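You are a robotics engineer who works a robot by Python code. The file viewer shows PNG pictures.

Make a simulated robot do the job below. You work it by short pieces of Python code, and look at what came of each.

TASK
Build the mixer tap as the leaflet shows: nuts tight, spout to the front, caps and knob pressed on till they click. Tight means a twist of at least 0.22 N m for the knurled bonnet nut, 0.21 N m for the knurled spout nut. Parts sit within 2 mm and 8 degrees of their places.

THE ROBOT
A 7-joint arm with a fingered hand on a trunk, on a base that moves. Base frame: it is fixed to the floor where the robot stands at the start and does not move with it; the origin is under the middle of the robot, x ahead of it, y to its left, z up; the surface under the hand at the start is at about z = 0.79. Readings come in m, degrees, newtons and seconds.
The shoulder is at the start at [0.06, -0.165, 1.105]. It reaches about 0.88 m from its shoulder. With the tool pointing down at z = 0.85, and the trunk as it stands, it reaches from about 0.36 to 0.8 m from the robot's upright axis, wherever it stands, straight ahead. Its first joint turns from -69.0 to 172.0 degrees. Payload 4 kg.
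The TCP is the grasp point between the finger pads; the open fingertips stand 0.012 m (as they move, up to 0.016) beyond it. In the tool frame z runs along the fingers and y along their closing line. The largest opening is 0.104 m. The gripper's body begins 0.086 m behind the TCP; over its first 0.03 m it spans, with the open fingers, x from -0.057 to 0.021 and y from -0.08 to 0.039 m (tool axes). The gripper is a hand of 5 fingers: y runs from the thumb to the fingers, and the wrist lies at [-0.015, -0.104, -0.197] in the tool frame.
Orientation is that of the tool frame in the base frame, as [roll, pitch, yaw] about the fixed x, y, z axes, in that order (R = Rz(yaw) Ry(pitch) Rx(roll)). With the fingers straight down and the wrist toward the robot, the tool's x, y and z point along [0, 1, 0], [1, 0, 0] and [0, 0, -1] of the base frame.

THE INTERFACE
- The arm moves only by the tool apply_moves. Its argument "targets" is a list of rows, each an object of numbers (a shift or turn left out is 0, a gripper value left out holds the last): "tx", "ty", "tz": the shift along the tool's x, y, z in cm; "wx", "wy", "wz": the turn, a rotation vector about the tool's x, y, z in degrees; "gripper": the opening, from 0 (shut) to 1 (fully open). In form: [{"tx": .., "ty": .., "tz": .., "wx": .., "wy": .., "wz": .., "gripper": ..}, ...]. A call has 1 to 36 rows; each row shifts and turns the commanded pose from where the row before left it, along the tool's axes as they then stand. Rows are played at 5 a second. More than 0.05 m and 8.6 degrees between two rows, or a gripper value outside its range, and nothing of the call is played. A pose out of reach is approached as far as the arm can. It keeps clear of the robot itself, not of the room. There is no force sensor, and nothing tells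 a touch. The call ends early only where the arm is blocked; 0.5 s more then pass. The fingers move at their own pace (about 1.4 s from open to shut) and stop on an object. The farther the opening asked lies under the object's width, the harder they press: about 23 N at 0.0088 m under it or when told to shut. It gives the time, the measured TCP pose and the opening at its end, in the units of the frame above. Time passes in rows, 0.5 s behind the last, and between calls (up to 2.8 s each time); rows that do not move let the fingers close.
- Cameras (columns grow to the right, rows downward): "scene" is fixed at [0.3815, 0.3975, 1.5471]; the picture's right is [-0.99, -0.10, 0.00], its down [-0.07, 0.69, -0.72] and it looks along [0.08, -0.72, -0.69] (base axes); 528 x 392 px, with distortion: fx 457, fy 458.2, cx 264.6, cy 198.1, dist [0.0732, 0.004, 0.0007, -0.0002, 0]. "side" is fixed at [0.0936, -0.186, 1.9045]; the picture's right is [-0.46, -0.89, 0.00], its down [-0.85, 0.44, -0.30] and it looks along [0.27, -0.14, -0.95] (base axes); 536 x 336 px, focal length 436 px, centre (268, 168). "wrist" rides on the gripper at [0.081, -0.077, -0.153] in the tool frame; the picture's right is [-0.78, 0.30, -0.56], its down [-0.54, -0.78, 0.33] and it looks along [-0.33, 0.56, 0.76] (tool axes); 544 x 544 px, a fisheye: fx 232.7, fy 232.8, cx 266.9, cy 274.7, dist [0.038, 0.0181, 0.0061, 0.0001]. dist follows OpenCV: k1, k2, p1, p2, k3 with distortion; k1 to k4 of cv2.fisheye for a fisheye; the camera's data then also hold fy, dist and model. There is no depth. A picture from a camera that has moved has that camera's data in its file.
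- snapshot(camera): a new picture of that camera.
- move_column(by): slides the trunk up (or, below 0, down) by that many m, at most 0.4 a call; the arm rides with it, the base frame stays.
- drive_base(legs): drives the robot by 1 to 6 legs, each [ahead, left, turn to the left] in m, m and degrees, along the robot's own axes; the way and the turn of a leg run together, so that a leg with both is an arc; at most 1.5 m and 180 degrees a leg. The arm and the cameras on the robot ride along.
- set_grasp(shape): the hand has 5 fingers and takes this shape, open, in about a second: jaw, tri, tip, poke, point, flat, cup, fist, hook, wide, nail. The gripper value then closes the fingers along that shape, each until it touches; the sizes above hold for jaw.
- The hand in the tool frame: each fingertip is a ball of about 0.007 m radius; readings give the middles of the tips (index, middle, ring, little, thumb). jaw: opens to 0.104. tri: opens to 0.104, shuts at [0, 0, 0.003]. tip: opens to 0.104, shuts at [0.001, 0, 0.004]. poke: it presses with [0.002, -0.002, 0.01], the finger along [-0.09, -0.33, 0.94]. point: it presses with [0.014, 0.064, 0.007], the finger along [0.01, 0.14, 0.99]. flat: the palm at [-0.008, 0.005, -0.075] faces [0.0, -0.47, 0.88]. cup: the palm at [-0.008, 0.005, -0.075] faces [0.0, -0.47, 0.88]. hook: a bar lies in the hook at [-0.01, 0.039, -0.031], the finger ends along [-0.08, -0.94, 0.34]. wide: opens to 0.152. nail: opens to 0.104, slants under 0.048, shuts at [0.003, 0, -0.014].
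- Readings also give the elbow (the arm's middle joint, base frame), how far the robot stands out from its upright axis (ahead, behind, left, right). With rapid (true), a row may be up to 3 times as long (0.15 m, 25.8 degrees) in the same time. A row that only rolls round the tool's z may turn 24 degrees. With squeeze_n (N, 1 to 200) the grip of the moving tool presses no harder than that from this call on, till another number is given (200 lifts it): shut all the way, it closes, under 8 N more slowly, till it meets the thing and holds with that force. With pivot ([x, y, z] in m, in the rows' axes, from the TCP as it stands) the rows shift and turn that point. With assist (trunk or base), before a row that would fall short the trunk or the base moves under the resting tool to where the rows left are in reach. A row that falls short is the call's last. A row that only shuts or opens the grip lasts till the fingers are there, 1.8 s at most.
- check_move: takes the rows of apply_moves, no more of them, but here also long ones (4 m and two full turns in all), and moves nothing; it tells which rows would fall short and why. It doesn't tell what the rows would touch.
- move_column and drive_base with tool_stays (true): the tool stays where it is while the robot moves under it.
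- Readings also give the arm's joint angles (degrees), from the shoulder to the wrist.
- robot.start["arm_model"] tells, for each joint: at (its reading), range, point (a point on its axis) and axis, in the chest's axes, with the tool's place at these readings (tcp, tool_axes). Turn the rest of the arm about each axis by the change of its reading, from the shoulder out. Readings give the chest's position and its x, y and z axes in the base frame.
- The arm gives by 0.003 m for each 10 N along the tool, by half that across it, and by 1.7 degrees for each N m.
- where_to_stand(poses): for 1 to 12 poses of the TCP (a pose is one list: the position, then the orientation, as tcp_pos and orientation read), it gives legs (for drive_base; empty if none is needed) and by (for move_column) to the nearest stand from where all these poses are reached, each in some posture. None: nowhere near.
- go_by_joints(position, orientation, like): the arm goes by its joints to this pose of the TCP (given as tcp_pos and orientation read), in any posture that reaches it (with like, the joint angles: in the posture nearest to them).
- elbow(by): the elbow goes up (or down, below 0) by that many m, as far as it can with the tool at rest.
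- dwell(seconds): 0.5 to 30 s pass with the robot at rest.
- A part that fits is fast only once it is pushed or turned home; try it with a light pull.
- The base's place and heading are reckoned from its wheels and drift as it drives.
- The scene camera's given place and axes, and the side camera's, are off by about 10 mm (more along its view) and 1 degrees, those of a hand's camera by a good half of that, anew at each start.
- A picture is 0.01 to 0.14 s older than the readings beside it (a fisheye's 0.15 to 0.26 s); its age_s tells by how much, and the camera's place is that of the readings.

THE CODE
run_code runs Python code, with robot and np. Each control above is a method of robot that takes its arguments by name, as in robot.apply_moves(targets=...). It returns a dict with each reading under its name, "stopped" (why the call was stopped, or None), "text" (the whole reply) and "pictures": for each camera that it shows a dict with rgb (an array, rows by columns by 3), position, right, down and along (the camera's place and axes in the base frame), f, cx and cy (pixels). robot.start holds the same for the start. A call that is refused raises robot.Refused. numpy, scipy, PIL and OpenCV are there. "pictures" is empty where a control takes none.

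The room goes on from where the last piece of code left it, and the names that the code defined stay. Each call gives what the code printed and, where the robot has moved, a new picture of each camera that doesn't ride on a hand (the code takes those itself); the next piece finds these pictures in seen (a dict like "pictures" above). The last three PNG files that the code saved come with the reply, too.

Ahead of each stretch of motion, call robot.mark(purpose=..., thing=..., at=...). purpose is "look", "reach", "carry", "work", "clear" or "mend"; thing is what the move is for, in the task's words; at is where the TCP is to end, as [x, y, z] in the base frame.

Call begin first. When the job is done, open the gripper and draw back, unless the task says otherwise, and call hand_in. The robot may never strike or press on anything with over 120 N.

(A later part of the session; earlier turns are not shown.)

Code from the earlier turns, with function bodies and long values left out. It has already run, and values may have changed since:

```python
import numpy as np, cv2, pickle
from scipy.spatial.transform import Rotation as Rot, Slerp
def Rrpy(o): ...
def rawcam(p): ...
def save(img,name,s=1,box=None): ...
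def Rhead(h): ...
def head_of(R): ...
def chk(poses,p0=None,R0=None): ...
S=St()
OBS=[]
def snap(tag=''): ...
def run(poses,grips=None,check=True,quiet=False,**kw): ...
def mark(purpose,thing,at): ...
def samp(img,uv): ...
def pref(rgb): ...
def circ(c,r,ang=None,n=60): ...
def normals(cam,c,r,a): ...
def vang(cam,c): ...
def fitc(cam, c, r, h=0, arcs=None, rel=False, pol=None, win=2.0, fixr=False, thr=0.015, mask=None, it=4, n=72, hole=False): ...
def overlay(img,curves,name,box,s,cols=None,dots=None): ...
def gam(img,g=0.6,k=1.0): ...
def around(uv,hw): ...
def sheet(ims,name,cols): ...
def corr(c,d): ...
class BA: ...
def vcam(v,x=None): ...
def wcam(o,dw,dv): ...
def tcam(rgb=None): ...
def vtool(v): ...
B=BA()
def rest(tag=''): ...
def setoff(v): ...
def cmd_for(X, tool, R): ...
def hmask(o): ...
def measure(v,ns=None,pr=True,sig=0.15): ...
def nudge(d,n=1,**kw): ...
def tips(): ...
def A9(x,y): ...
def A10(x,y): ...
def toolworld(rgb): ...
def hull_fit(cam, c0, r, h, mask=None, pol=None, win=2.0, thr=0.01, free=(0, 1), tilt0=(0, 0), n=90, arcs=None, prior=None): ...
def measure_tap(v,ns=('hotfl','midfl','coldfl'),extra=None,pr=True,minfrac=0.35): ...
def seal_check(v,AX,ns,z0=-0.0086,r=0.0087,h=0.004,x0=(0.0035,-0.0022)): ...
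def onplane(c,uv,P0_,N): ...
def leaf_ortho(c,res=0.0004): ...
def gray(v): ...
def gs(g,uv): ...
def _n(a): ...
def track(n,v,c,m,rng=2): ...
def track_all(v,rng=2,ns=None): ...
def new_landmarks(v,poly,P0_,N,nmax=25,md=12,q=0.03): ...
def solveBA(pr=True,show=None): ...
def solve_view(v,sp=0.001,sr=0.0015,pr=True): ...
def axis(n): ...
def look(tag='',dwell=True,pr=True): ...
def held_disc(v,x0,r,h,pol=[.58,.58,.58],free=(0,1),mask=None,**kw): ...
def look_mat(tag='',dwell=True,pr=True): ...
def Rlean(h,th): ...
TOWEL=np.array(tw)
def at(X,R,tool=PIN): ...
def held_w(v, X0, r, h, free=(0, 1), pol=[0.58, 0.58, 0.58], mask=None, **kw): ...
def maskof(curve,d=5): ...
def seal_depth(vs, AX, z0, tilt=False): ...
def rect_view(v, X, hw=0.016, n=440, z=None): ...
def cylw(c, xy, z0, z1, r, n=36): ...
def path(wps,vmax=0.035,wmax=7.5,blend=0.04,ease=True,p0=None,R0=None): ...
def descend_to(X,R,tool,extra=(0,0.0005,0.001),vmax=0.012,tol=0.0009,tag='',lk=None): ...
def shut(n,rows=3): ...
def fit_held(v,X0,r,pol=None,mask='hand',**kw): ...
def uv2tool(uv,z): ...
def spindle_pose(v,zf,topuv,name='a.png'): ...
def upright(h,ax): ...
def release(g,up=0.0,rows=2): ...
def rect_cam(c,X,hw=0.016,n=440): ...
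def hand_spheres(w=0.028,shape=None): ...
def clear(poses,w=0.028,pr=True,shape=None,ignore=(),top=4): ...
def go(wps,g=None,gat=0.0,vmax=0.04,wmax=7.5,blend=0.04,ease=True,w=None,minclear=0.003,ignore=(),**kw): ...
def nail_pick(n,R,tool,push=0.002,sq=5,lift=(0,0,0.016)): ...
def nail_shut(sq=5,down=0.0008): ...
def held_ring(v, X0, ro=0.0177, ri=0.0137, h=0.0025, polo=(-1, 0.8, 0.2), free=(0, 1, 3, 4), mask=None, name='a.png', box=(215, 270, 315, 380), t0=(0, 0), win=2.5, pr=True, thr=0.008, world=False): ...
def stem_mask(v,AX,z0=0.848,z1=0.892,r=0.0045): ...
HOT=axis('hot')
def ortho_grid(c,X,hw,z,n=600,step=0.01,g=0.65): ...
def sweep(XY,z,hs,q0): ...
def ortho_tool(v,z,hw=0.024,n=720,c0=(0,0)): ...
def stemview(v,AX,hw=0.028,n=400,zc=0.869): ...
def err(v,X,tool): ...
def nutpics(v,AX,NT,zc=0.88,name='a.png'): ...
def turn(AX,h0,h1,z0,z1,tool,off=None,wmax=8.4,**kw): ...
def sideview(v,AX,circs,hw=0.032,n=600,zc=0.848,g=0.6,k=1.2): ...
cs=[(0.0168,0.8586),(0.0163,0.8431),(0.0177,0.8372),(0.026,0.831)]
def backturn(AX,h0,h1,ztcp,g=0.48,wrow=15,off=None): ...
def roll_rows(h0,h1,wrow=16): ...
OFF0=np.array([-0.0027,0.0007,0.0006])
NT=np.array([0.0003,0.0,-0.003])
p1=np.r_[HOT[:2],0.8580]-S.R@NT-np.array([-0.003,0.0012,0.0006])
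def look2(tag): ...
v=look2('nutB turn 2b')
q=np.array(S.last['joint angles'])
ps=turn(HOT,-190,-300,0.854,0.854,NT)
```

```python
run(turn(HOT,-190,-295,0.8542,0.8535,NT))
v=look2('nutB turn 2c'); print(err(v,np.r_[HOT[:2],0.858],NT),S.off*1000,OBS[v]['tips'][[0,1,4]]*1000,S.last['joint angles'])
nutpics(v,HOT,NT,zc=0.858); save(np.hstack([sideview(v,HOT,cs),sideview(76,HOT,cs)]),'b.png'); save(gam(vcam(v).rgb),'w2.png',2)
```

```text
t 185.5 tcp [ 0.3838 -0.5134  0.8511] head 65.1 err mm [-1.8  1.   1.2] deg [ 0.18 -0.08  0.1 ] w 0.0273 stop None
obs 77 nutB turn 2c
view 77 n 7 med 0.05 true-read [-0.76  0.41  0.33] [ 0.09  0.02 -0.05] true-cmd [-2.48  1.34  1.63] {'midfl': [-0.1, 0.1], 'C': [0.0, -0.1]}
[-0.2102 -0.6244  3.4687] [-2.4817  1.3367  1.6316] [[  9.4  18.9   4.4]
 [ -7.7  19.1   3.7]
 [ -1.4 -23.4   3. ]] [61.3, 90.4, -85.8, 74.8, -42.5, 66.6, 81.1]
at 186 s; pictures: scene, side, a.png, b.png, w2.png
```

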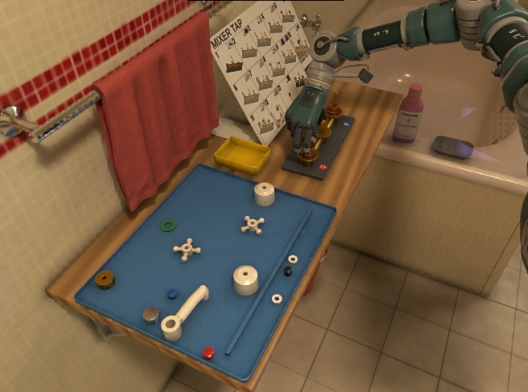

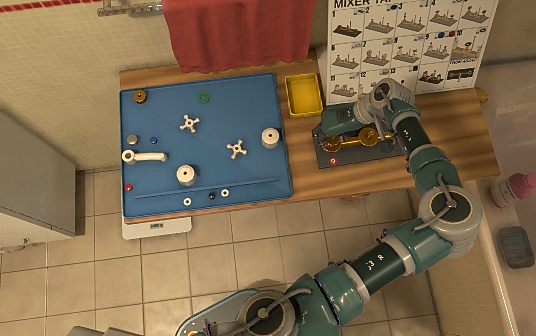

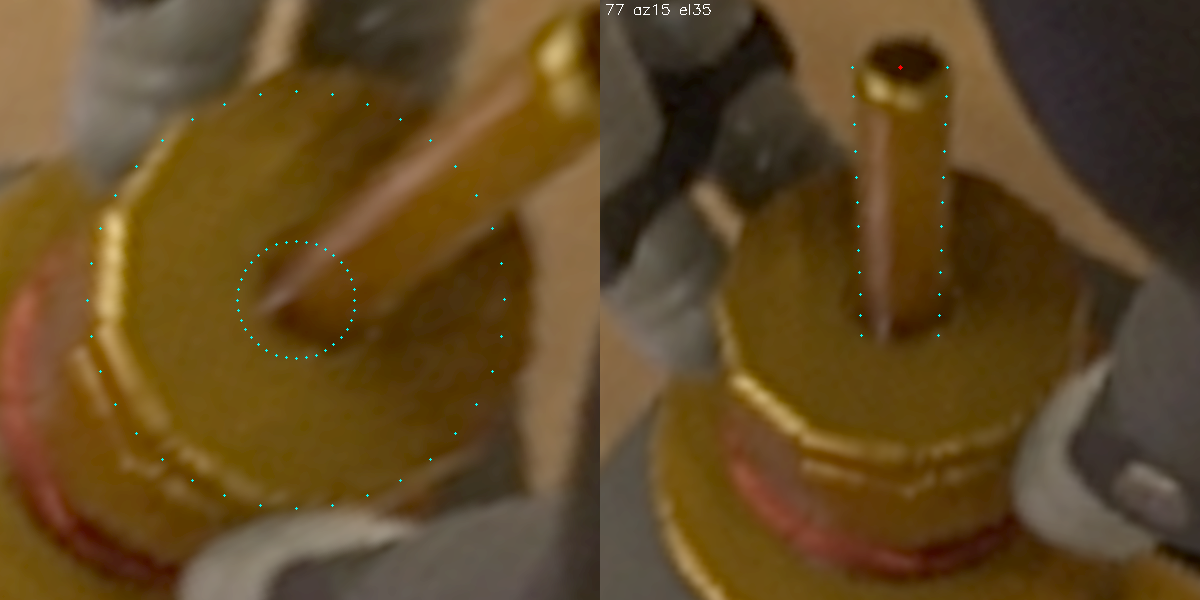

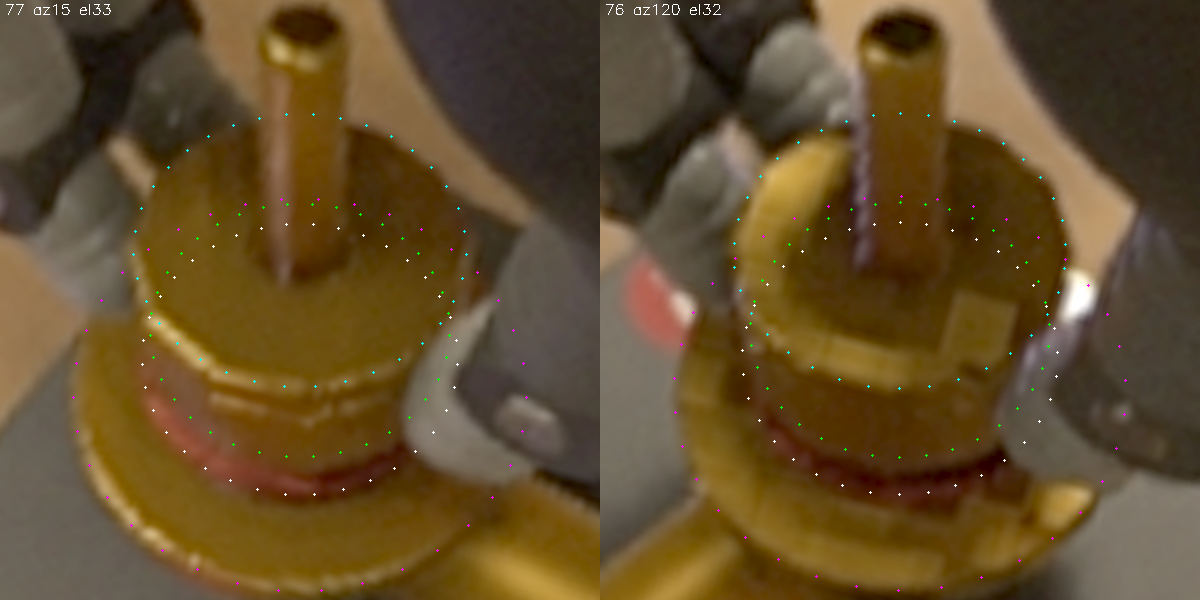

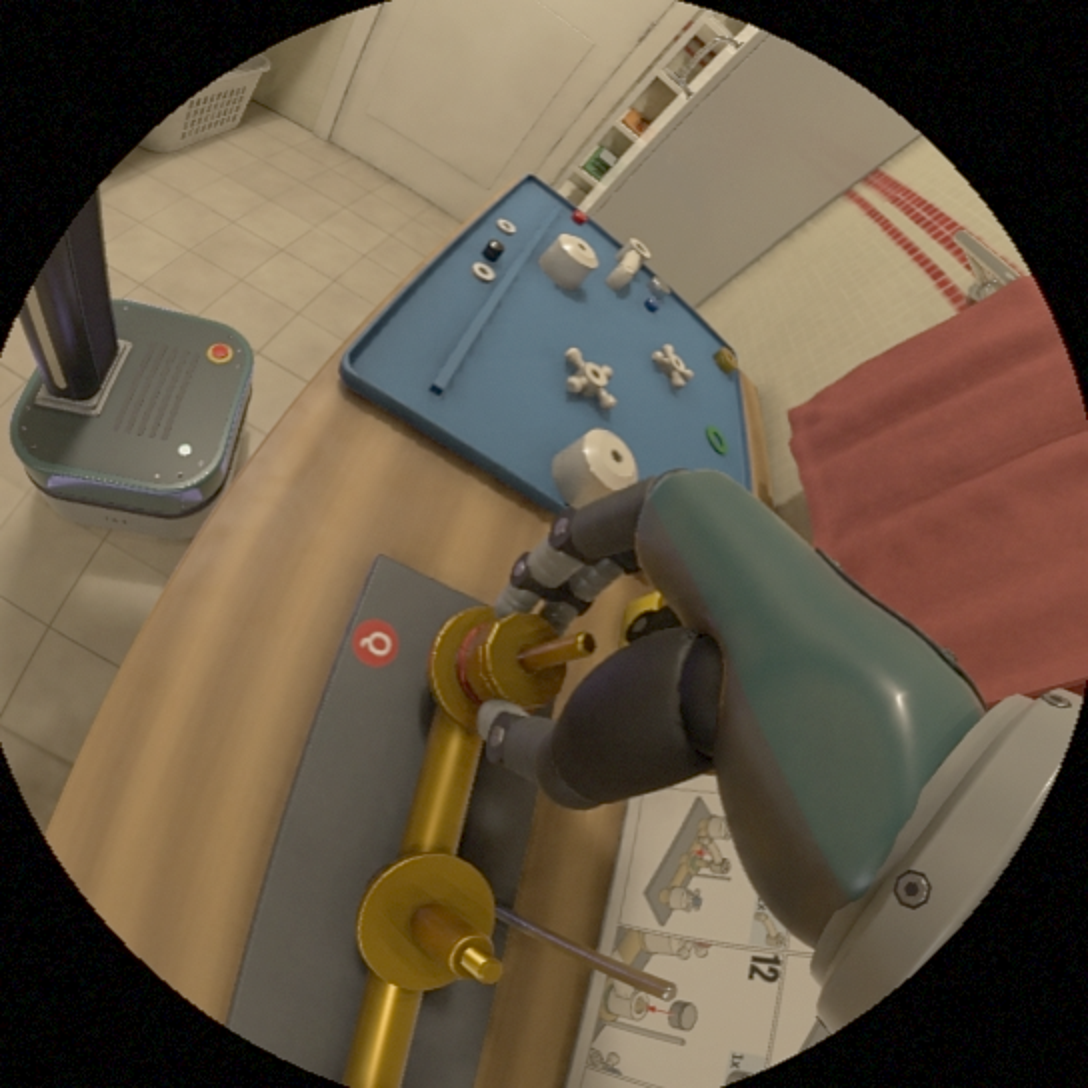

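```python
def herr():
    o=S.last; Rm=Rrpy(*o['orientation']) if Rrpy.__code__.co_argcount==3 else Rrpy(o['orientation'])
    return np.degrees(Rot.from_matrix(Rm@S.R.T).as_rotvec())[2]
def regrip(AX,h0,h1,ztop,sq,g=0.46):
    p1=np.r_[AX[:2],ztop-0.0035]-OFF0
    run([(S.p*0.5+p1*0.5,S.R),(p1,S.R),(p1,S.R)],[g,None,None],check=False,squeeze_n=200,quiet=True)
    hs=roll_rows(h0,h1,18)
    run([(p1,Rhead(h)) for h in hs])
    p2=np.r_[AX[:2],ztop-0.0005]-S.R@NT-np.array([-0.003,0.0012,0.0006])
    run([(p2,S.R)]*2,[0.0,None],check=False,squeeze_n=sq)
print(herr())
regrip(HOT,-295,-40,0.857,9)
```

```text
0.10017440600132652
t 190.8 tcp [ 0.3818 -0.513   0.8517] head -39.7 err mm [-3.6  1.3 -1.2] deg [-0.27 -0.17  0.3 ] w 0.048 stop None
t 192.5 tcp [ 0.382  -0.5138  0.8516] head -39.9 err mm [-3.5  1.2 -1.3] deg [-0.27 -0.17  0.1 ] w 0.0294 stop None
at 192 s; pictures: scene, side
```

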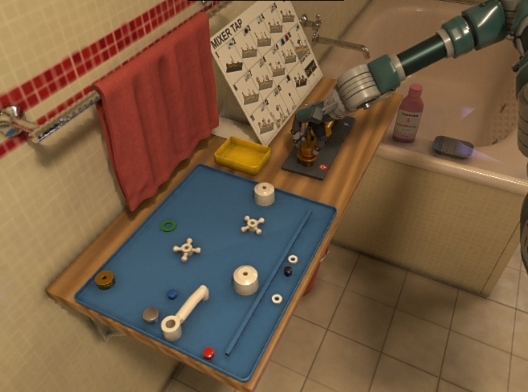

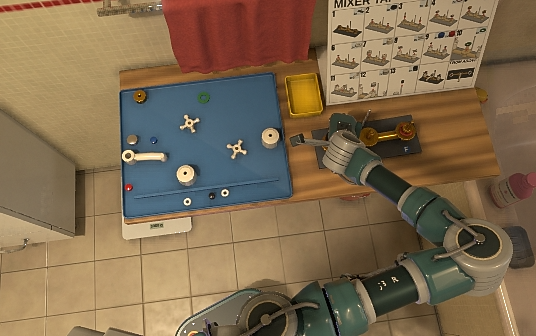

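```python
def inhand(v,z=-0.005,n=400):
    im,f=ortho_tool(v,z,n=n); im=np.ascontiguousarray(gam(im,0.6,1.3))
    cv2.putText(im,'%d h%.0f'%(v,head_of(OBS[v]['cR'])),(4,14),0,0.5,(255,255,255),1); return im
snap('s3 start'); vs=[len(OBS)-1]
z=0.8548
for h0,h1 in((-40,-125),(-125,-210),(-210,-295)):
    run(turn(HOT,h0,h1,z,z-0.00035,NT)); z-=0.00035
    snap('s3'); vs.append(len(OBS)-1); print(h1,'twist',herr(),np.round(np.array(S.last['fingertips'])[[0,1,4]]*1000,1).tolist())
    if herr()>0.55: break
v=look2('s3 end'); print(err(v,np.r_[HOT[:2],0.858],NT),S.off*1000)
save(np.hstack([inhand(i,n=300) for i in vs]),'a.png'); save(np.hstack([sideview(v,HOT,cs),sideview(77,HOT,cs)]),'b.png')
```

```text
obs 78 s3 start
t 195.4 tcp [ 0.3826 -0.5136  0.8521] head -125.3 err mm [-2.5  0.5  1.2] deg [ 0.25 -0.17 -0.3 ] w 0.0279 stop None
obs 79 s3
-125 twist -0.2999993146098483 [[8.6, 20.8, 3.9], [-8.2, 19.3, 4.1], [0.0, -22.2, 2.9]]
t 198.1 tcp [ 0.3836 -0.5132  0.8511] head 150.0 err mm [-1.9  0.8  0.6] deg [ 0.21 -0.24 -0.  ] w 0.0287 stop None
obs 80 s3
-210 twist -0.0002617993877802128 [[8.5, 19.5, 3.2], [-9.3, 19.6, 4.1], [0.0, -22.2, 2.9]]
t 201.1 tcp [ 0.3829 -0.5144  0.8508] head 64.8 err mm [-2.7  0.   0.6] deg [ 0.09 -0.04 -0.2 ] w 0.0287 stop None
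obs 81 s3
-295 twist -0.19999994923039272 [[8.4, 21.1, 2.9], [-8.7, 21.1, 3.7], [-1.4, -22.2, 2.4]]
obs 82 s3 end
view 82 n 8 med 0.07 true-read [-0.34  0.68 -0.1 ] [0.14 0.03 0.01] true-cmd [-3.06  0.71  0.55] {'midfl': [-0.1, 0.2], 'C': [-0.0, -0.1]}
[ 0.3632 -0.0123  4.3031] [-3.0624  0.7124  0.547 ]
at 202 s; pictures: scene, side, a.png, b.png
```

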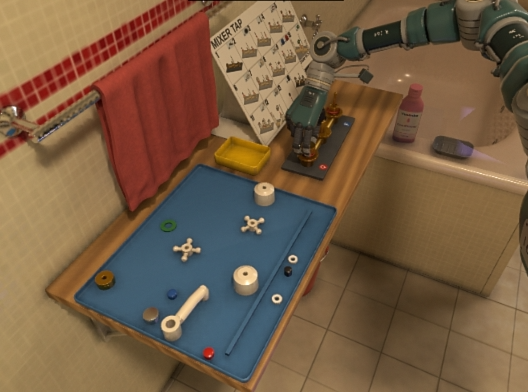

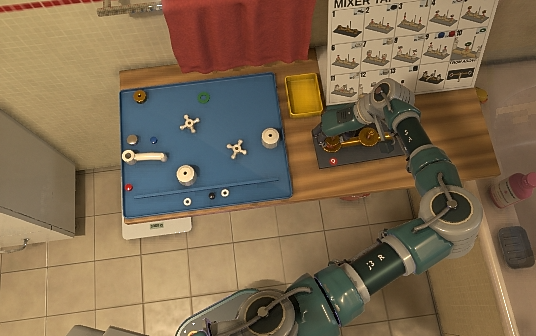

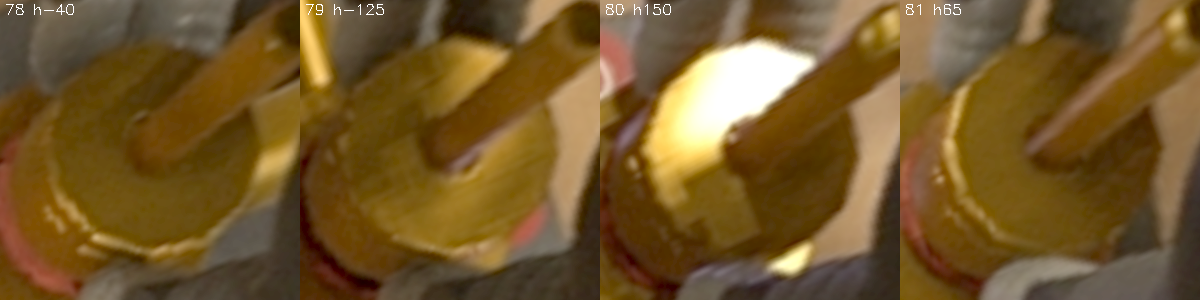

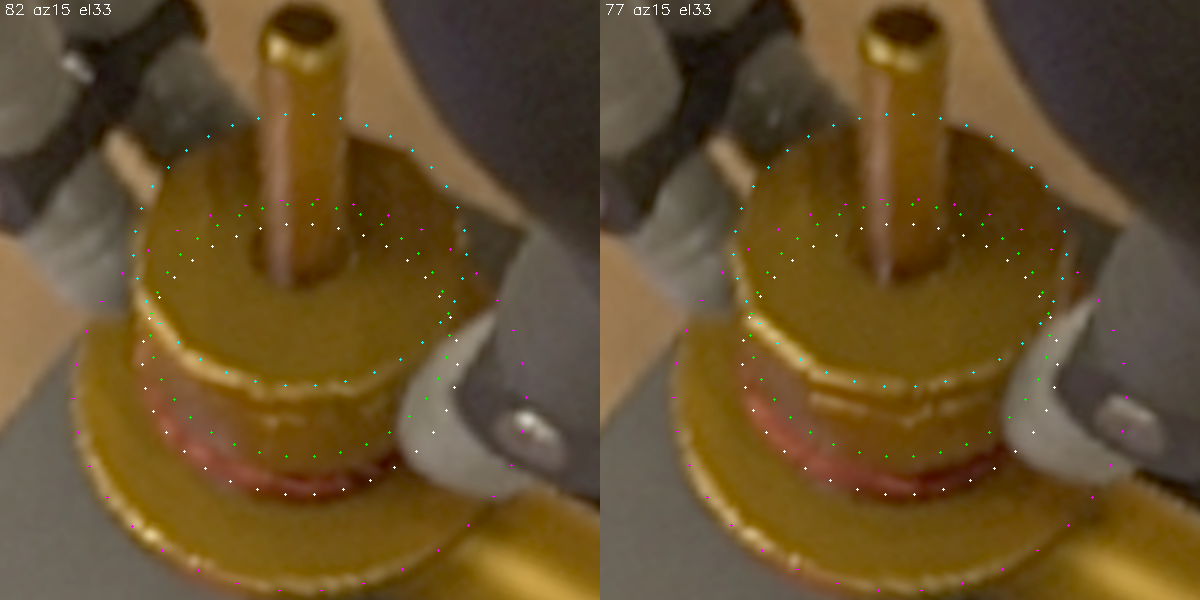

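```python
def stroke(AX,hs,z,lim=0.6,tag='s'):
    snap(tag); vs=[len(OBS)-1]
    for h0,h1 in zip(hs[:-1],hs[1:]):
        dz=abs(h1-h0)/360*0.0015
        run(turn(AX,h0,h1,z,z-dz,NT)); z-=dz
        snap(tag); vs.append(len(OBS)-1); print(h1,'twist %.2f'%herr(),np.round(np.array(S.last['fingertips'])[[0,1,4]]*1000,1).tolist())
        if herr()>lim: break
    return vs
regrip(HOT,-295,-40,0.8562,10)
vs=stroke(HOT,[-40,-130,-215,-295],0.8540)
v=look2('s4 end'); print(err(v,np.r_[HOT[:2],0.858],NT),S.off*1000)
save(np.hstack([inhand(i,n=300) for i in vs]),'a.png'); save(np.hstack([sideview(v,HOT,cs),sideview(82,HOT,cs)]),'b.png')
```

```text
t 206.2 tcp [ 0.3813 -0.5131  0.8529] head -39.9 err mm [-4.1  1.2  0.8] deg [0.13 0.15 0.1 ] w 0.0479 stop None
t 207.7 tcp [ 0.3816 -0.5145  0.8523] head -40.0 err mm [-3.9  0.5  0.2] deg [0.14 0.01 0.  ] w 0.029 stop None
obs 83 s
t 210.5 tcp [ 0.3808 -0.5131  0.8517] head -130.1 err mm [-4.3  1.   1.7] deg [ 0.02 -0.28 -0.1 ] w 0.0293 stop None
obs 84 s
-130 twist -0.10 [[8.2, 20.6, 4.5], [-8.8, 20.3, 3.5], [0.5, -22.1, 2.5]]
t 213.4 tcp [ 0.3828 -0.5145  0.8515] head 145.0 err mm [-2.7 -0.4  1.8] deg [0.2  0.11 0.  ] w 0.0281 stop None
obs 85 s
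-215 twist 0.00 [[9.8, 19.2, 3.7], [-8.8, 20.3, 3.5], [-1.0, -23.2, 3.3]]
t 216.1 tcp [ 0.3816 -0.515   0.8522] head 65.0 err mm [-4.  -0.6  2.9] deg [ 0.13  0.05 -0.  ] w 0.0283 stop None
obs 86 s
-295 twist -0.00 [[9.1, 21.3, 3.5], [-8.6, 20.8, 3.2], [-0.2, -20.9, 3.3]]
obs 87 s4 end
view 87 n 8 med 0.04 true-read [ 0.79  0.82 -1.05] [0.1  0.09 0.03] true-cmd [-3.33  0.55  2.01] {'midfl': [0.0, 0.1], 'C': [-0.0, -0.1]}
[0.632  0.1636 3.6493] [-3.3323  0.5515  2.0126]
at 217 s; pictures: scene, side, a.png, b.png
```

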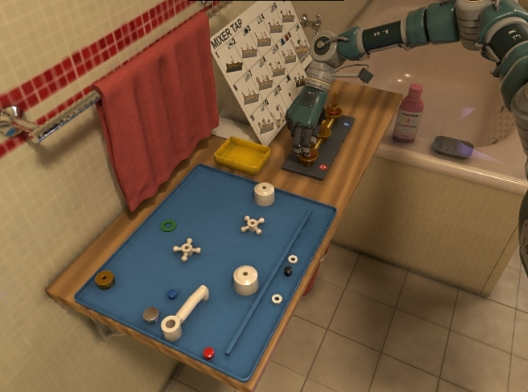

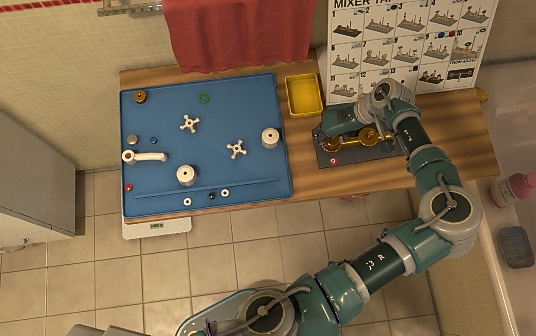

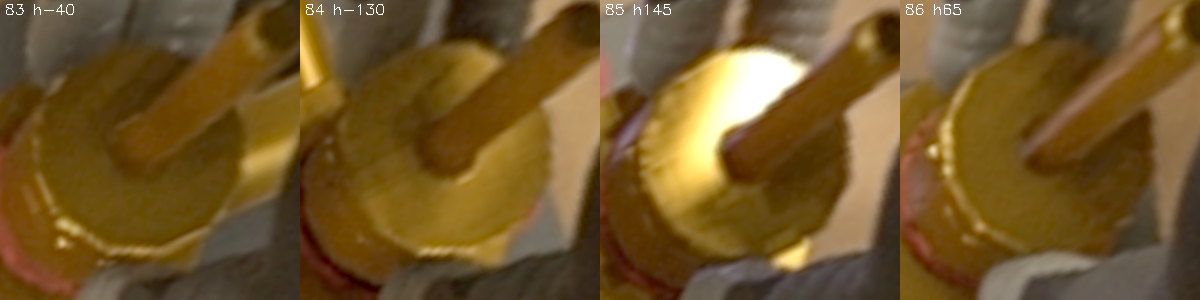

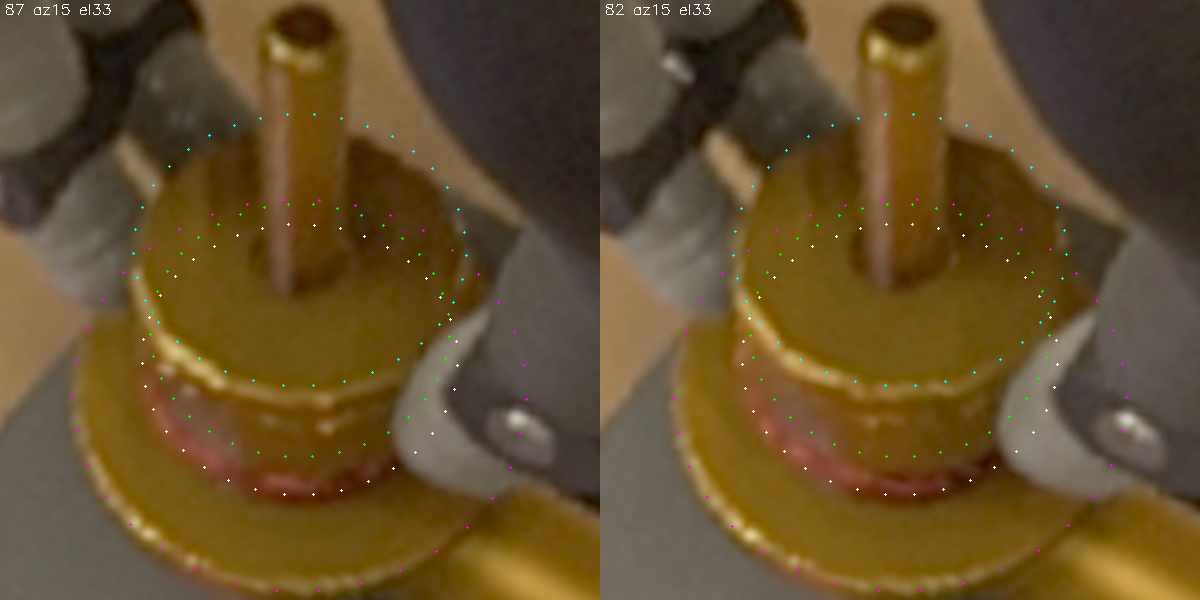

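```python
regrip(HOT,-295,-40,0.8552,12)
vs=stroke(HOT,[-40,-130,-215,-295],0.8532)
v=look2('s5 end'); print(err(v,np.r_[HOT[:2],0.858],NT),S.off*1000)
save(np.hstack([inhand(i,n=300) for i in vs]),'a.png'); save(np.hstack([sideview(v,HOT,cs),sideview(87,HOT,cs)]),'b.png')
```

```text
t 222.3 tcp [ 0.3813 -0.513   0.8529] head -39.9 err mm [-4.1  1.3  1.8] deg [-0.13 -0.15  0.1 ] w 0.0484 stop None
t 224.2 tcp [ 0.3812 -0.5135  0.8532] head -39.9 err mm [-4.3  1.5  2.1] deg [-0.04 -0.36  0.1 ] w 0.0287 stop None
obs 88 s
t 227.0 tcp [ 0.3835 -0.5126  0.8523] head -130.1 err mm [-1.6  1.5  3.1] deg [ 0.09 -0.21 -0.1 ] w 0.0288 stop None
obs 89 s
-130 twist -0.10 [[9.9, 21.8, 4.0], [-9.3, 21.6, 2.8], [-0.2, -21.8, 2.2]]
t 229.6 tcp [ 0.3836 -0.5132  0.8519] head 145.1 err mm [-1.9  0.9  3. ] deg [-0.25  0.17  0.1 ] w 0.0278 stop None
obs 90 s
-215 twist 0.10 [[7.7, 20.5, 5.0], [-8.4, 20.6, 2.8], [0.0, -23.0, 2.6]]
t 232.1 tcp [ 0.3773 -0.5113  0.8527] head 65.5 err mm [-8.3  3.1  4.2] deg [0.13 0.05 0.5 ] w 0.0277 stop None
obs 91 s
-295 twist 0.50 [[8.0, 18.1, 3.5], [-8.5, 22.9, 3.7], [3.5, -20.3, 2.7]]
obs 92 s5 end
view 92 n 7 med 0.05 true-read [ 0.44 -0.78 -0.87] [0.04 0.02 0.04] true-cmd [-7.78  2.25  3.09] {'midfl': [-0.0, 0.1], 'C': [-0.0, -0.1]}
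[ 5.0608 -1.5341  3.3706] [-7.783   2.2524  3.0893]
at 233 s; pictures: scene, side, a.png, b.png
```

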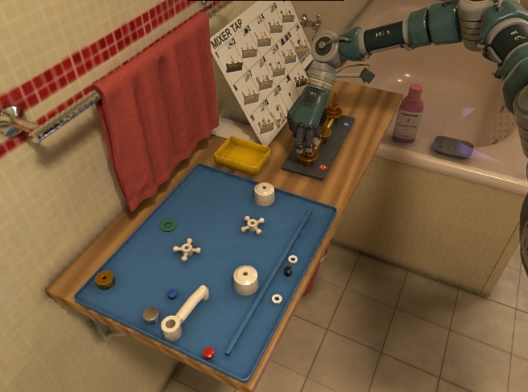

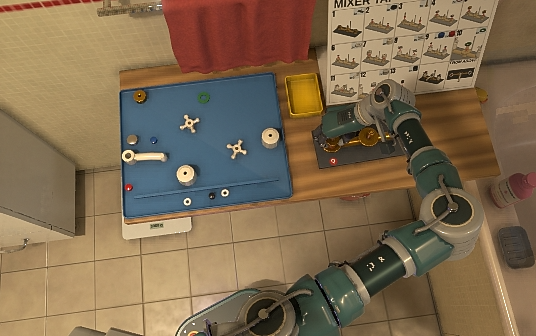

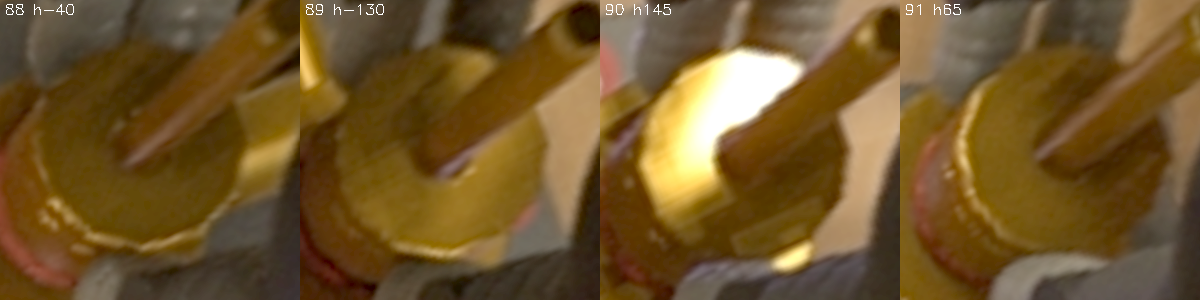

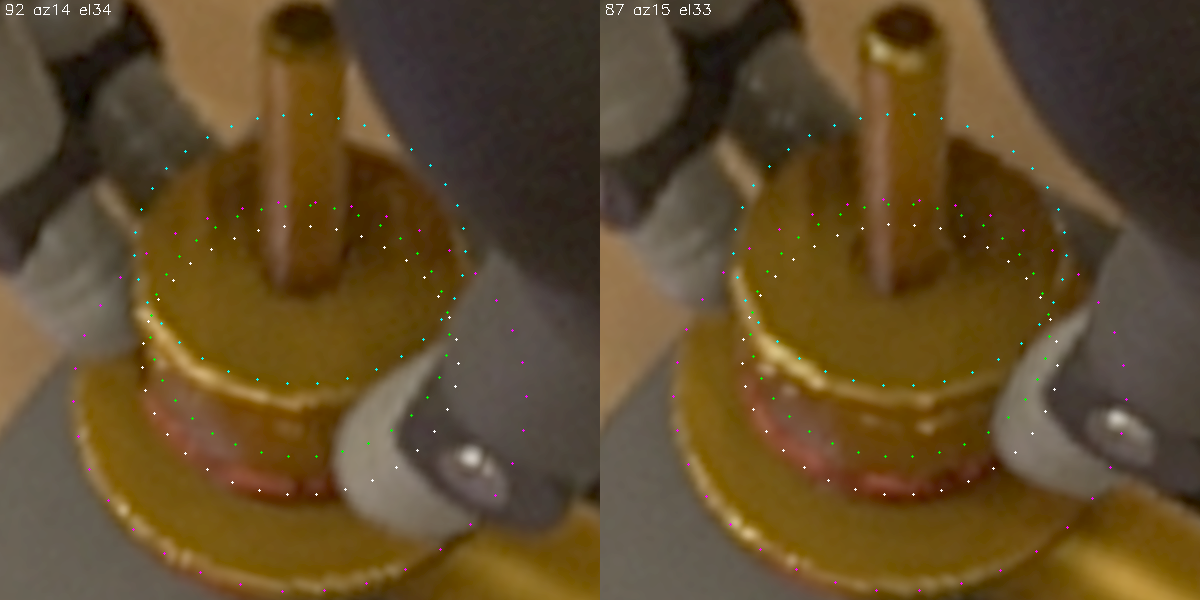

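```python
p1=np.r_[HOT[:2],0.8545-0.0035]-OFF0
run([(S.p*0.5+p1*0.5,S.R),(p1,S.R),(p1,S.R)],[0.46,None,None],check=False,squeeze_n=200,quiet=True)
run([(p1,Rhead(h)) for h in roll_rows(-295,-95,18)])
v=look('before tighten'); print(err(v,np.r_[HOT[:2],0.854],NT),S.off*1000, np.degrees(Rot.from_matrix(S.offR).as_rotvec()))
_=measure_tap(v)
cs=[(0.0168,0.854),(0.0163,0.8385),(0.0177,0.8372),(0.026,0.831)]
save(np.hstack([sideview(v,HOT,cs),inhand(v,-0.003,600)]),'b.png')
```

```text
t 237.6 tcp [ 0.3809 -0.513   0.8522] head -94.7 err mm [-4.5  1.3  1.8] deg [0.03 0.3  0.3 ] w 0.0477 stop None
obs 93 before tighten
view 93 n 63 med 0.04 true-read [ 0.09 -0.22  0.53] [-0.04  0.04  0.13] true-cmd [-4.86  1.28  2.03] {}
[ 1.8513 -0.5556 -1.4328] [-4.8578  1.2795  2.0336] [-0.0282  0.1444  0.1345]
hotfl [ 0.11 -0.12] 0.35
midfl [ 0.02 -0.15] 0.38
coldfl [-0.38  0.42] 0.40
at 238 s; pictures: scene, side, b.png
```

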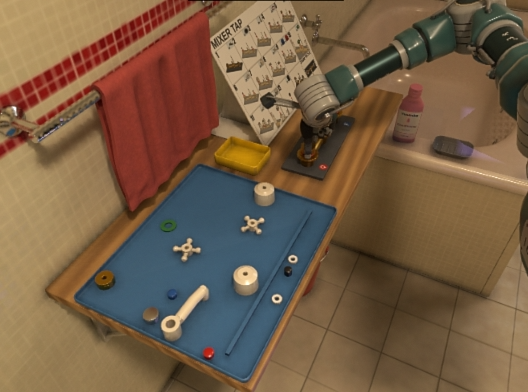

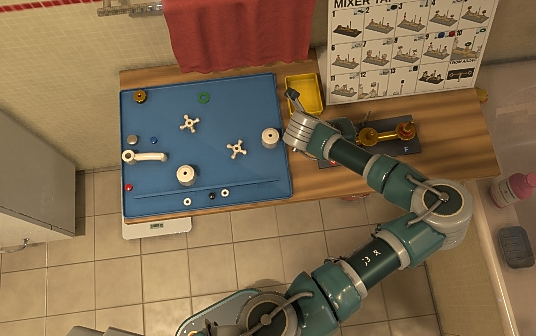

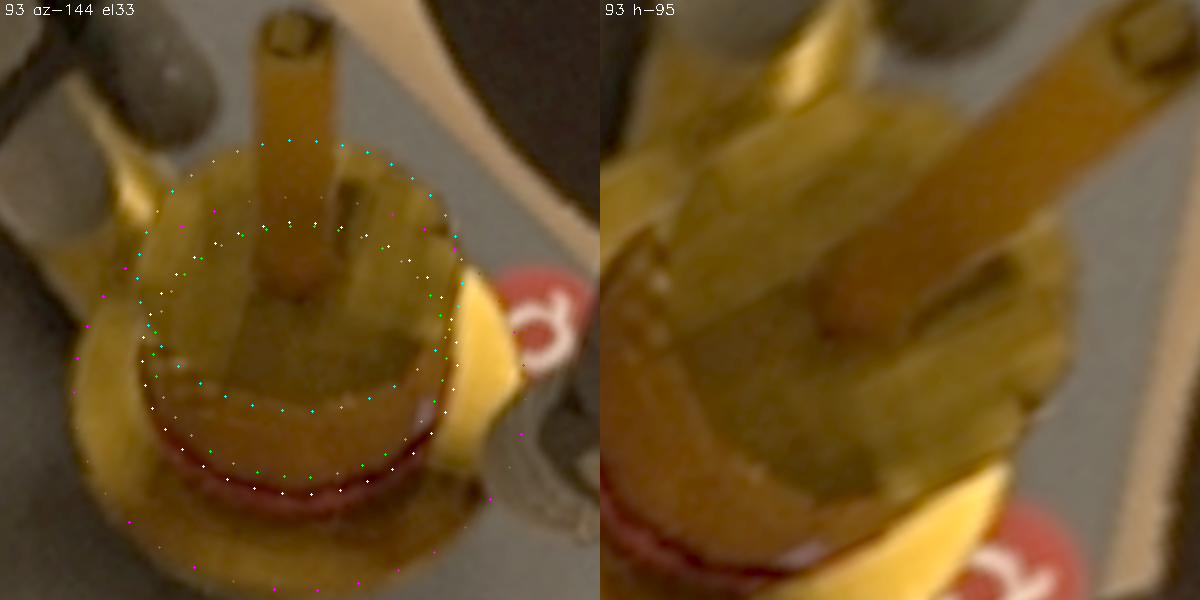

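```python
print(S.last['robot x, y, heading'])
OFF0=np.array([-0.0045,0.0010,0.0018])
p2=np.r_[HOT[:2],0.8525]-S.R@NT-OFF0
run([(p2,S.R)]*3,[0.0,None,None],check=False,squeeze_n=22)
def tw(v): return np.degrees(Rot.from_matrix(S.offR).as_rotvec()).round(2)
v=look('tighten 0'); vs=[v]; print(err(v,np.r_[HOT[:2],0.854],NT),S.off*1000,tw(v),OBS[v]['tips'][[0,1,4]]*1000)
run(turn(HOT,-95,-110,0.8525,0.8525,NT,wmax=4))
v=look('tighten 1'); vs.append(v); print(err(v,np.r_[HOT[:2],0.854],NT),S.off*1000,tw(v),OBS[v]['tips'][[0,1,4]]*1000)
def topworld(v,AX,z,hw=0.024,n=600,g=0.6,k=1.3):
    c=vcam(v); xs=np.linspace(-hw,hw,n); Xg=np.stack(np.meshgrid(xs,xs),-1).reshape(-1,2)
    P=np.c_[AX[0]-Xg[:,1],AX[1]-Xg[:,0],np.full(len(Xg),z)]; m=c.proj(P).astype(np.float32)
    im=np.ascontiguousarray(gam(cv2.remap(c.rgb,m[:,0].reshape(n,n),m[:,1].reshape(n,n),cv2.INTER_CUBIC),g,k))
    for a in range(0,360,10):
        r0,r1=(0.019,0.021) if a%30==0 else (0.020,0.0205)
        cv2.line(im,tuple(np.round(n/2+np.array([-np.sin(np.radians(a)),-np.cos(np.radians(a))])*r0/hw*n/2).astype(int)),tuple(np.round(n/2+np.array([-np.sin(np.radians(a)),-np.cos(np.radians(a))])*r1/hw*n/2).astype(int)),(0,255,255),1)
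    cv2.putText(im,'%d'%v,(4,14),0,0.5,(255,255,255),1); return im
save(np.hstack([topworld(i,HOT,0.854) for i in vs]),'a.png')
```

```text
[-0.005, 0.0013, 0.3]
t 239.1 tcp [ 0.3819 -0.514   0.8504] head -95.1 err mm [-5.   0.6  2.7] deg [-0.09  0.11 -0.1 ] w 0.0301 stop None
obs 94 tighten 0
view 94 n 63 med 0.04 true-read [1.34 0.59 0.14] [0.   0.03 0.02] true-cmd [-4.72  0.67  3.04] {}
[0.2102 0.3324 0.262 ] [-4.7171  0.668   3.0387] [0.01 0.13 0.02] [[  8.8  19.9   3.6]
 [ -9.2  19.2   3.8]
 [ -0.3 -22.4   2.7]]
t 240.9 tcp [ 0.3829 -0.5136  0.8508] head -109.5 err mm [-4.   0.9  3.1] deg [-0.42 -0.28  0.5 ] w 0.0227 stop None
obs 95 tighten 1
view 95 n 59 med 0.04 true-read [ 1.02 -1.05 -0.53] [ 0.04 -0.06  0.16] true-cmd [-3.25 -0.05  2.57] {}
[-1.2443  1.0407  0.7272] [-3.2499 -0.0471  2.5721] [-0.09 -0.12  0.36] [[  9.   18.8   4.4]
 [ -8.   19.1   4.3]
 [ -3.6 -21.9   2.7]]
at 241 s; pictures: scene, side, a.png
```

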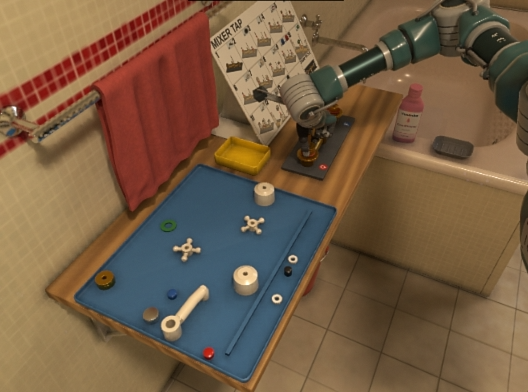

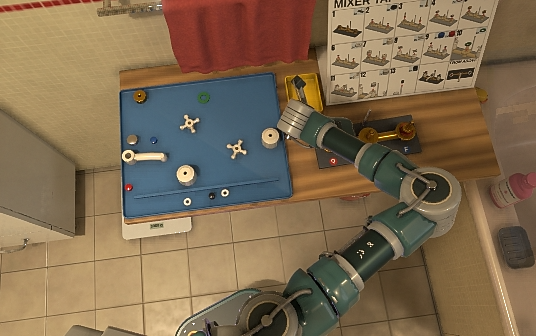

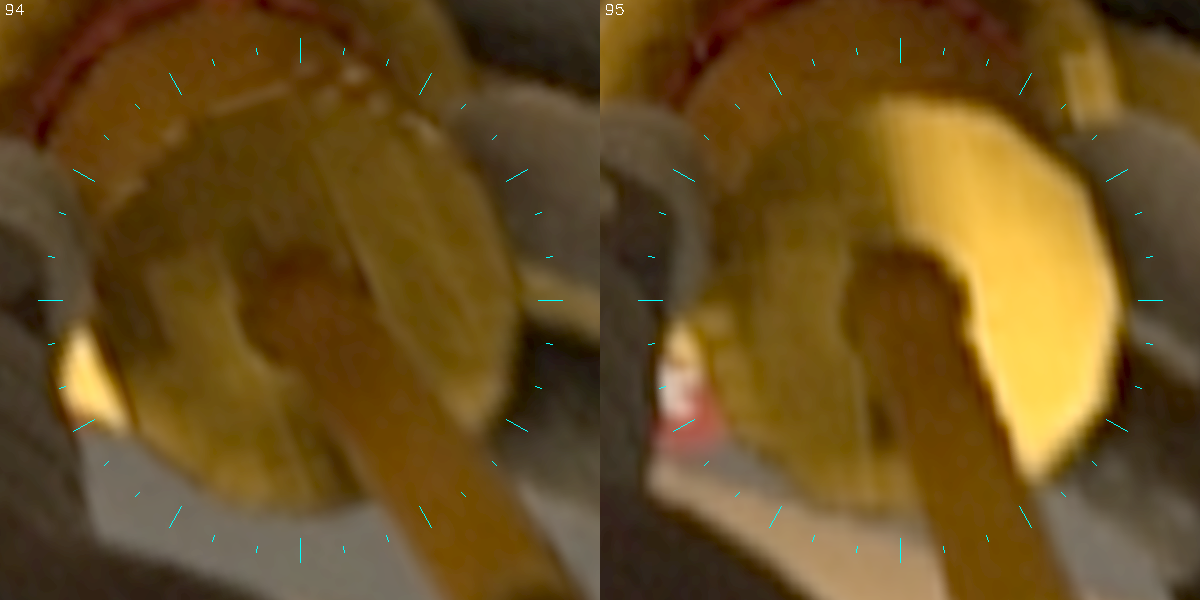

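```python
run(turn(HOT,-110,-122,0.8525,0.8525,NT,wmax=4))
v=look('tighten 2'); vs.append(v); print(err(v,np.r_[HOT[:2],0.854],NT),S.off*1000,tw(v),OBS[v]['tips'][[0,1,4]]*1000,S.last['orientation'])
_=measure_tap(v)
save(np.hstack([topworld(i,HOT,0.854) for i in vs[-2:]]),'a.png')
```

```text
t 242.4 tcp [ 0.3813 -0.5133  0.8502] head -121.4 err mm [-5.6  1.1  2.5] deg [-0.2   0.24  0.6 ] w 0.0229 stop None
obs 96 tighten 2
view 96 n 43 med 0.05 true-read [ 0.22 -0.75 -0.26] [ 0.02 -0.09 -0.  ] true-cmd [-5.47  0.4   2.24] {}
[0.9627 0.5912 1.0624] [-5.4727  0.396   2.2378] [-0.18  0.16  0.7 ] [[  8.   19.1   2.9]
 [ -8.   19.1   4.3]
 [ -4.1 -22.2   2.8]] [179.7, 0.1, -31.3]
hotfl [-2.12  0.87] 0.31
midfl [-0.02 -0.2 ] 0.88
coldfl [-0.37 -0.07] 0.51
at 243 s; pictures: scene, side, a.png
```

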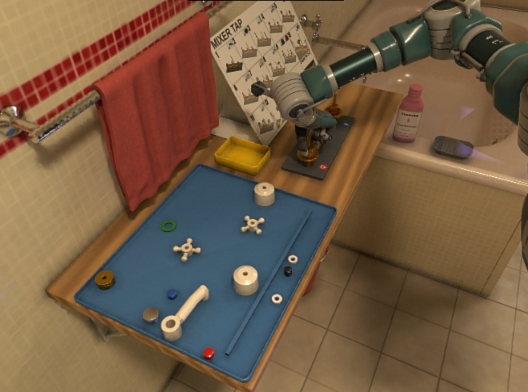

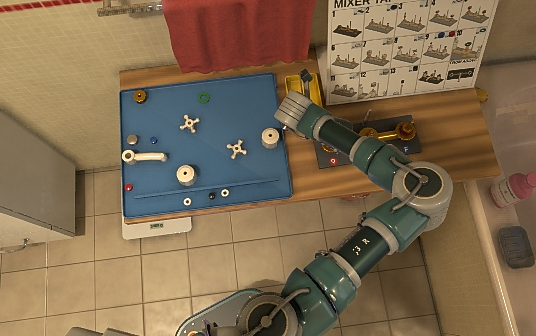

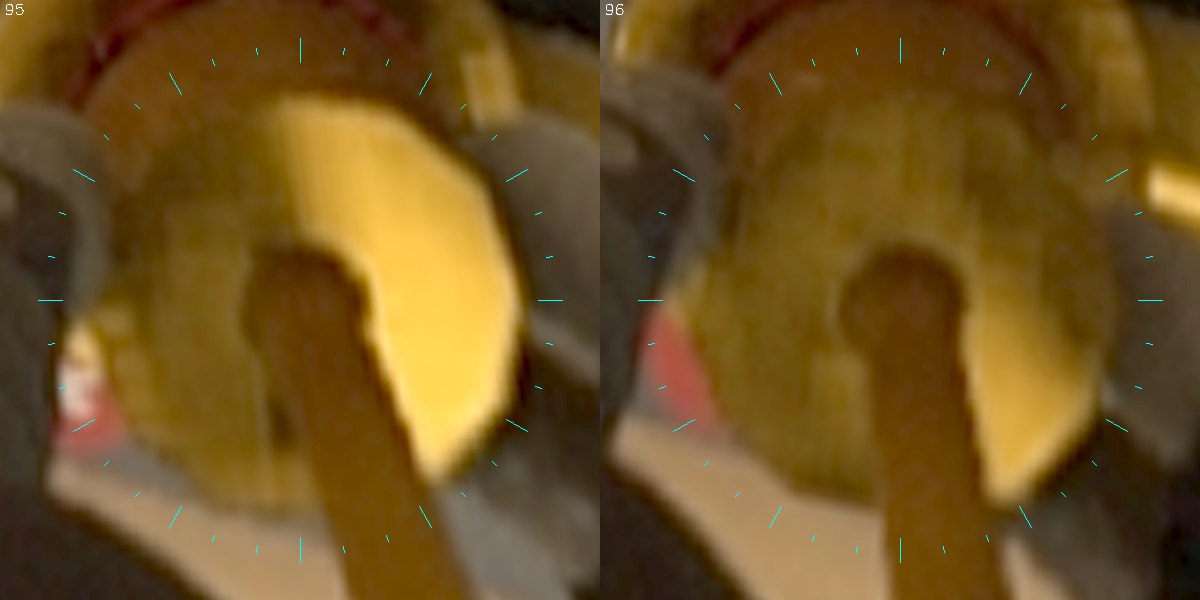

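```python
run(turn(HOT,-122,-132,0.8525,0.8525,NT,wmax=4))
v=look('tighten 3'); vs.append(v); print(err(v,np.r_[HOT[:2],0.854],NT),S.off*1000,tw(v),OBS[v]['tips'][[0,1,4]]*1000,S.last['orientation'])
_=measure_tap(v,('midfl','coldfl'))
save(np.hstack([topworld(i,HOT,0.854) for i in vs[-2:]]),'a.png')
```

```text
t 244.0 tcp [ 0.3788 -0.5115  0.8499] head -131.3 err mm [-8.1  2.9  2.2] deg [-0.07  0.07  0.7 ] w 0.0227 stop None
obs 97 tighten 3
view 97 n 34 med 0.04 true-read [ 1.07 -0.88  0.14] [-0.02 -0.02  0.07] true-cmd [-7.16  2.52  2.34] {}
[ 2.6524 -1.5273  0.9564] [-7.1614  2.5228  2.344 ] [-0.03  0.12  0.77] [[ 10.8  19.8   4.2]
 [ -7.9  17.7   3.7]
 [ -2.  -21.1   3.4]] [179.9, 0.1, -41.3]
midfl [-0.09 -0.45] 0.86
coldfl [-0.2  -0.19] 0.62
at 245 s; pictures: scene, side, a.png
```

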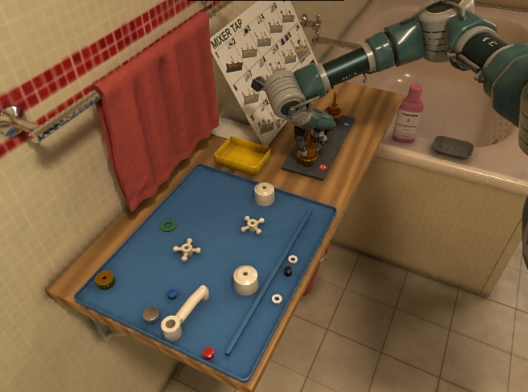

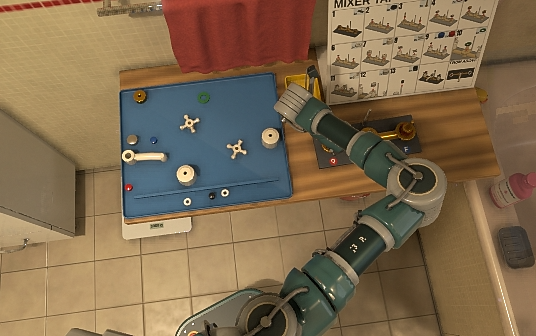

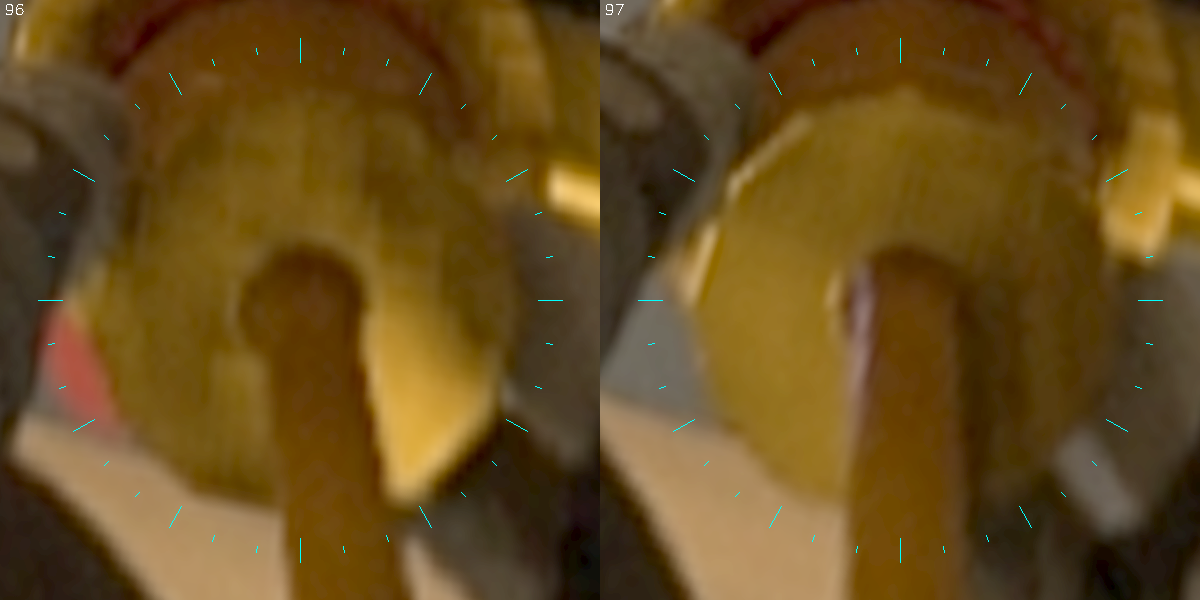

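```python
mark('clear','bonnet nut',np.r_[HOT[:2],0.91])
release(0.46,0,3)
v=look('hot nut released'); print(S.off*1000,tw(v),S.last['width'])
sd=corr(rawcam(seen['side']),B.dd); scn=corr(rawcam(seen['scene']),B.ds)
for uv in [(121,70),(200,67),(325,63)]: print('counter back',onplane(sd,np.array(uv,float),np.array([0,0,0.79]),np.array([0,0,1.])))
for uv in [(122,91),(200,80),(122,150)]: print('mat rim',onplane(sd,np.array(uv,float),np.array([0,0,0.80]),np.array([0,0,1.])))
print(TOWEL.min(0),TOWEL.max(0))
save(gam(seen['side']['rgb']),'a.png',5,box=(90,0,290,150)); save(gam(seen['scene']['rgb']),'b.png',4,box=(0,80,220,340))
```

```text
t 246.3 tcp [ 0.3827 -0.5131  0.8492] head -132.0 err mm [-4.2  1.3  1.5] deg [ 0. -0. -0.] w 0.0483 stop None
obs 98 hot nut released
view 98 n 34 med 0.04 true-read [ 0.36 -1.95  0.6 ] [ 0.04 -0.05  0.12] true-cmd [-4.07 -0.75  2.1 ] {}
[-4.0711 -0.7522  2.1009] [-0.03  0.02  0.12] 0.0483
counter back [[ 0.8672 -0.1024  0.79  ]]
counter back [[ 0.7705 -0.3084  0.79  ]]
counter back [[ 0.6146 -0.6347  0.79  ]]
mat rim [[ 0.7967 -0.0808  0.8   ]]
mat rim [[ 0.7265 -0.2896  0.8   ]]
mat rim [[ 0.6322 -0.015   0.8   ]]
[ 0.61  -0.565  0.858] [ 0.737 -0.245  1.138]
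at 247 s; pictures: scene, side, a.png, b.png
```

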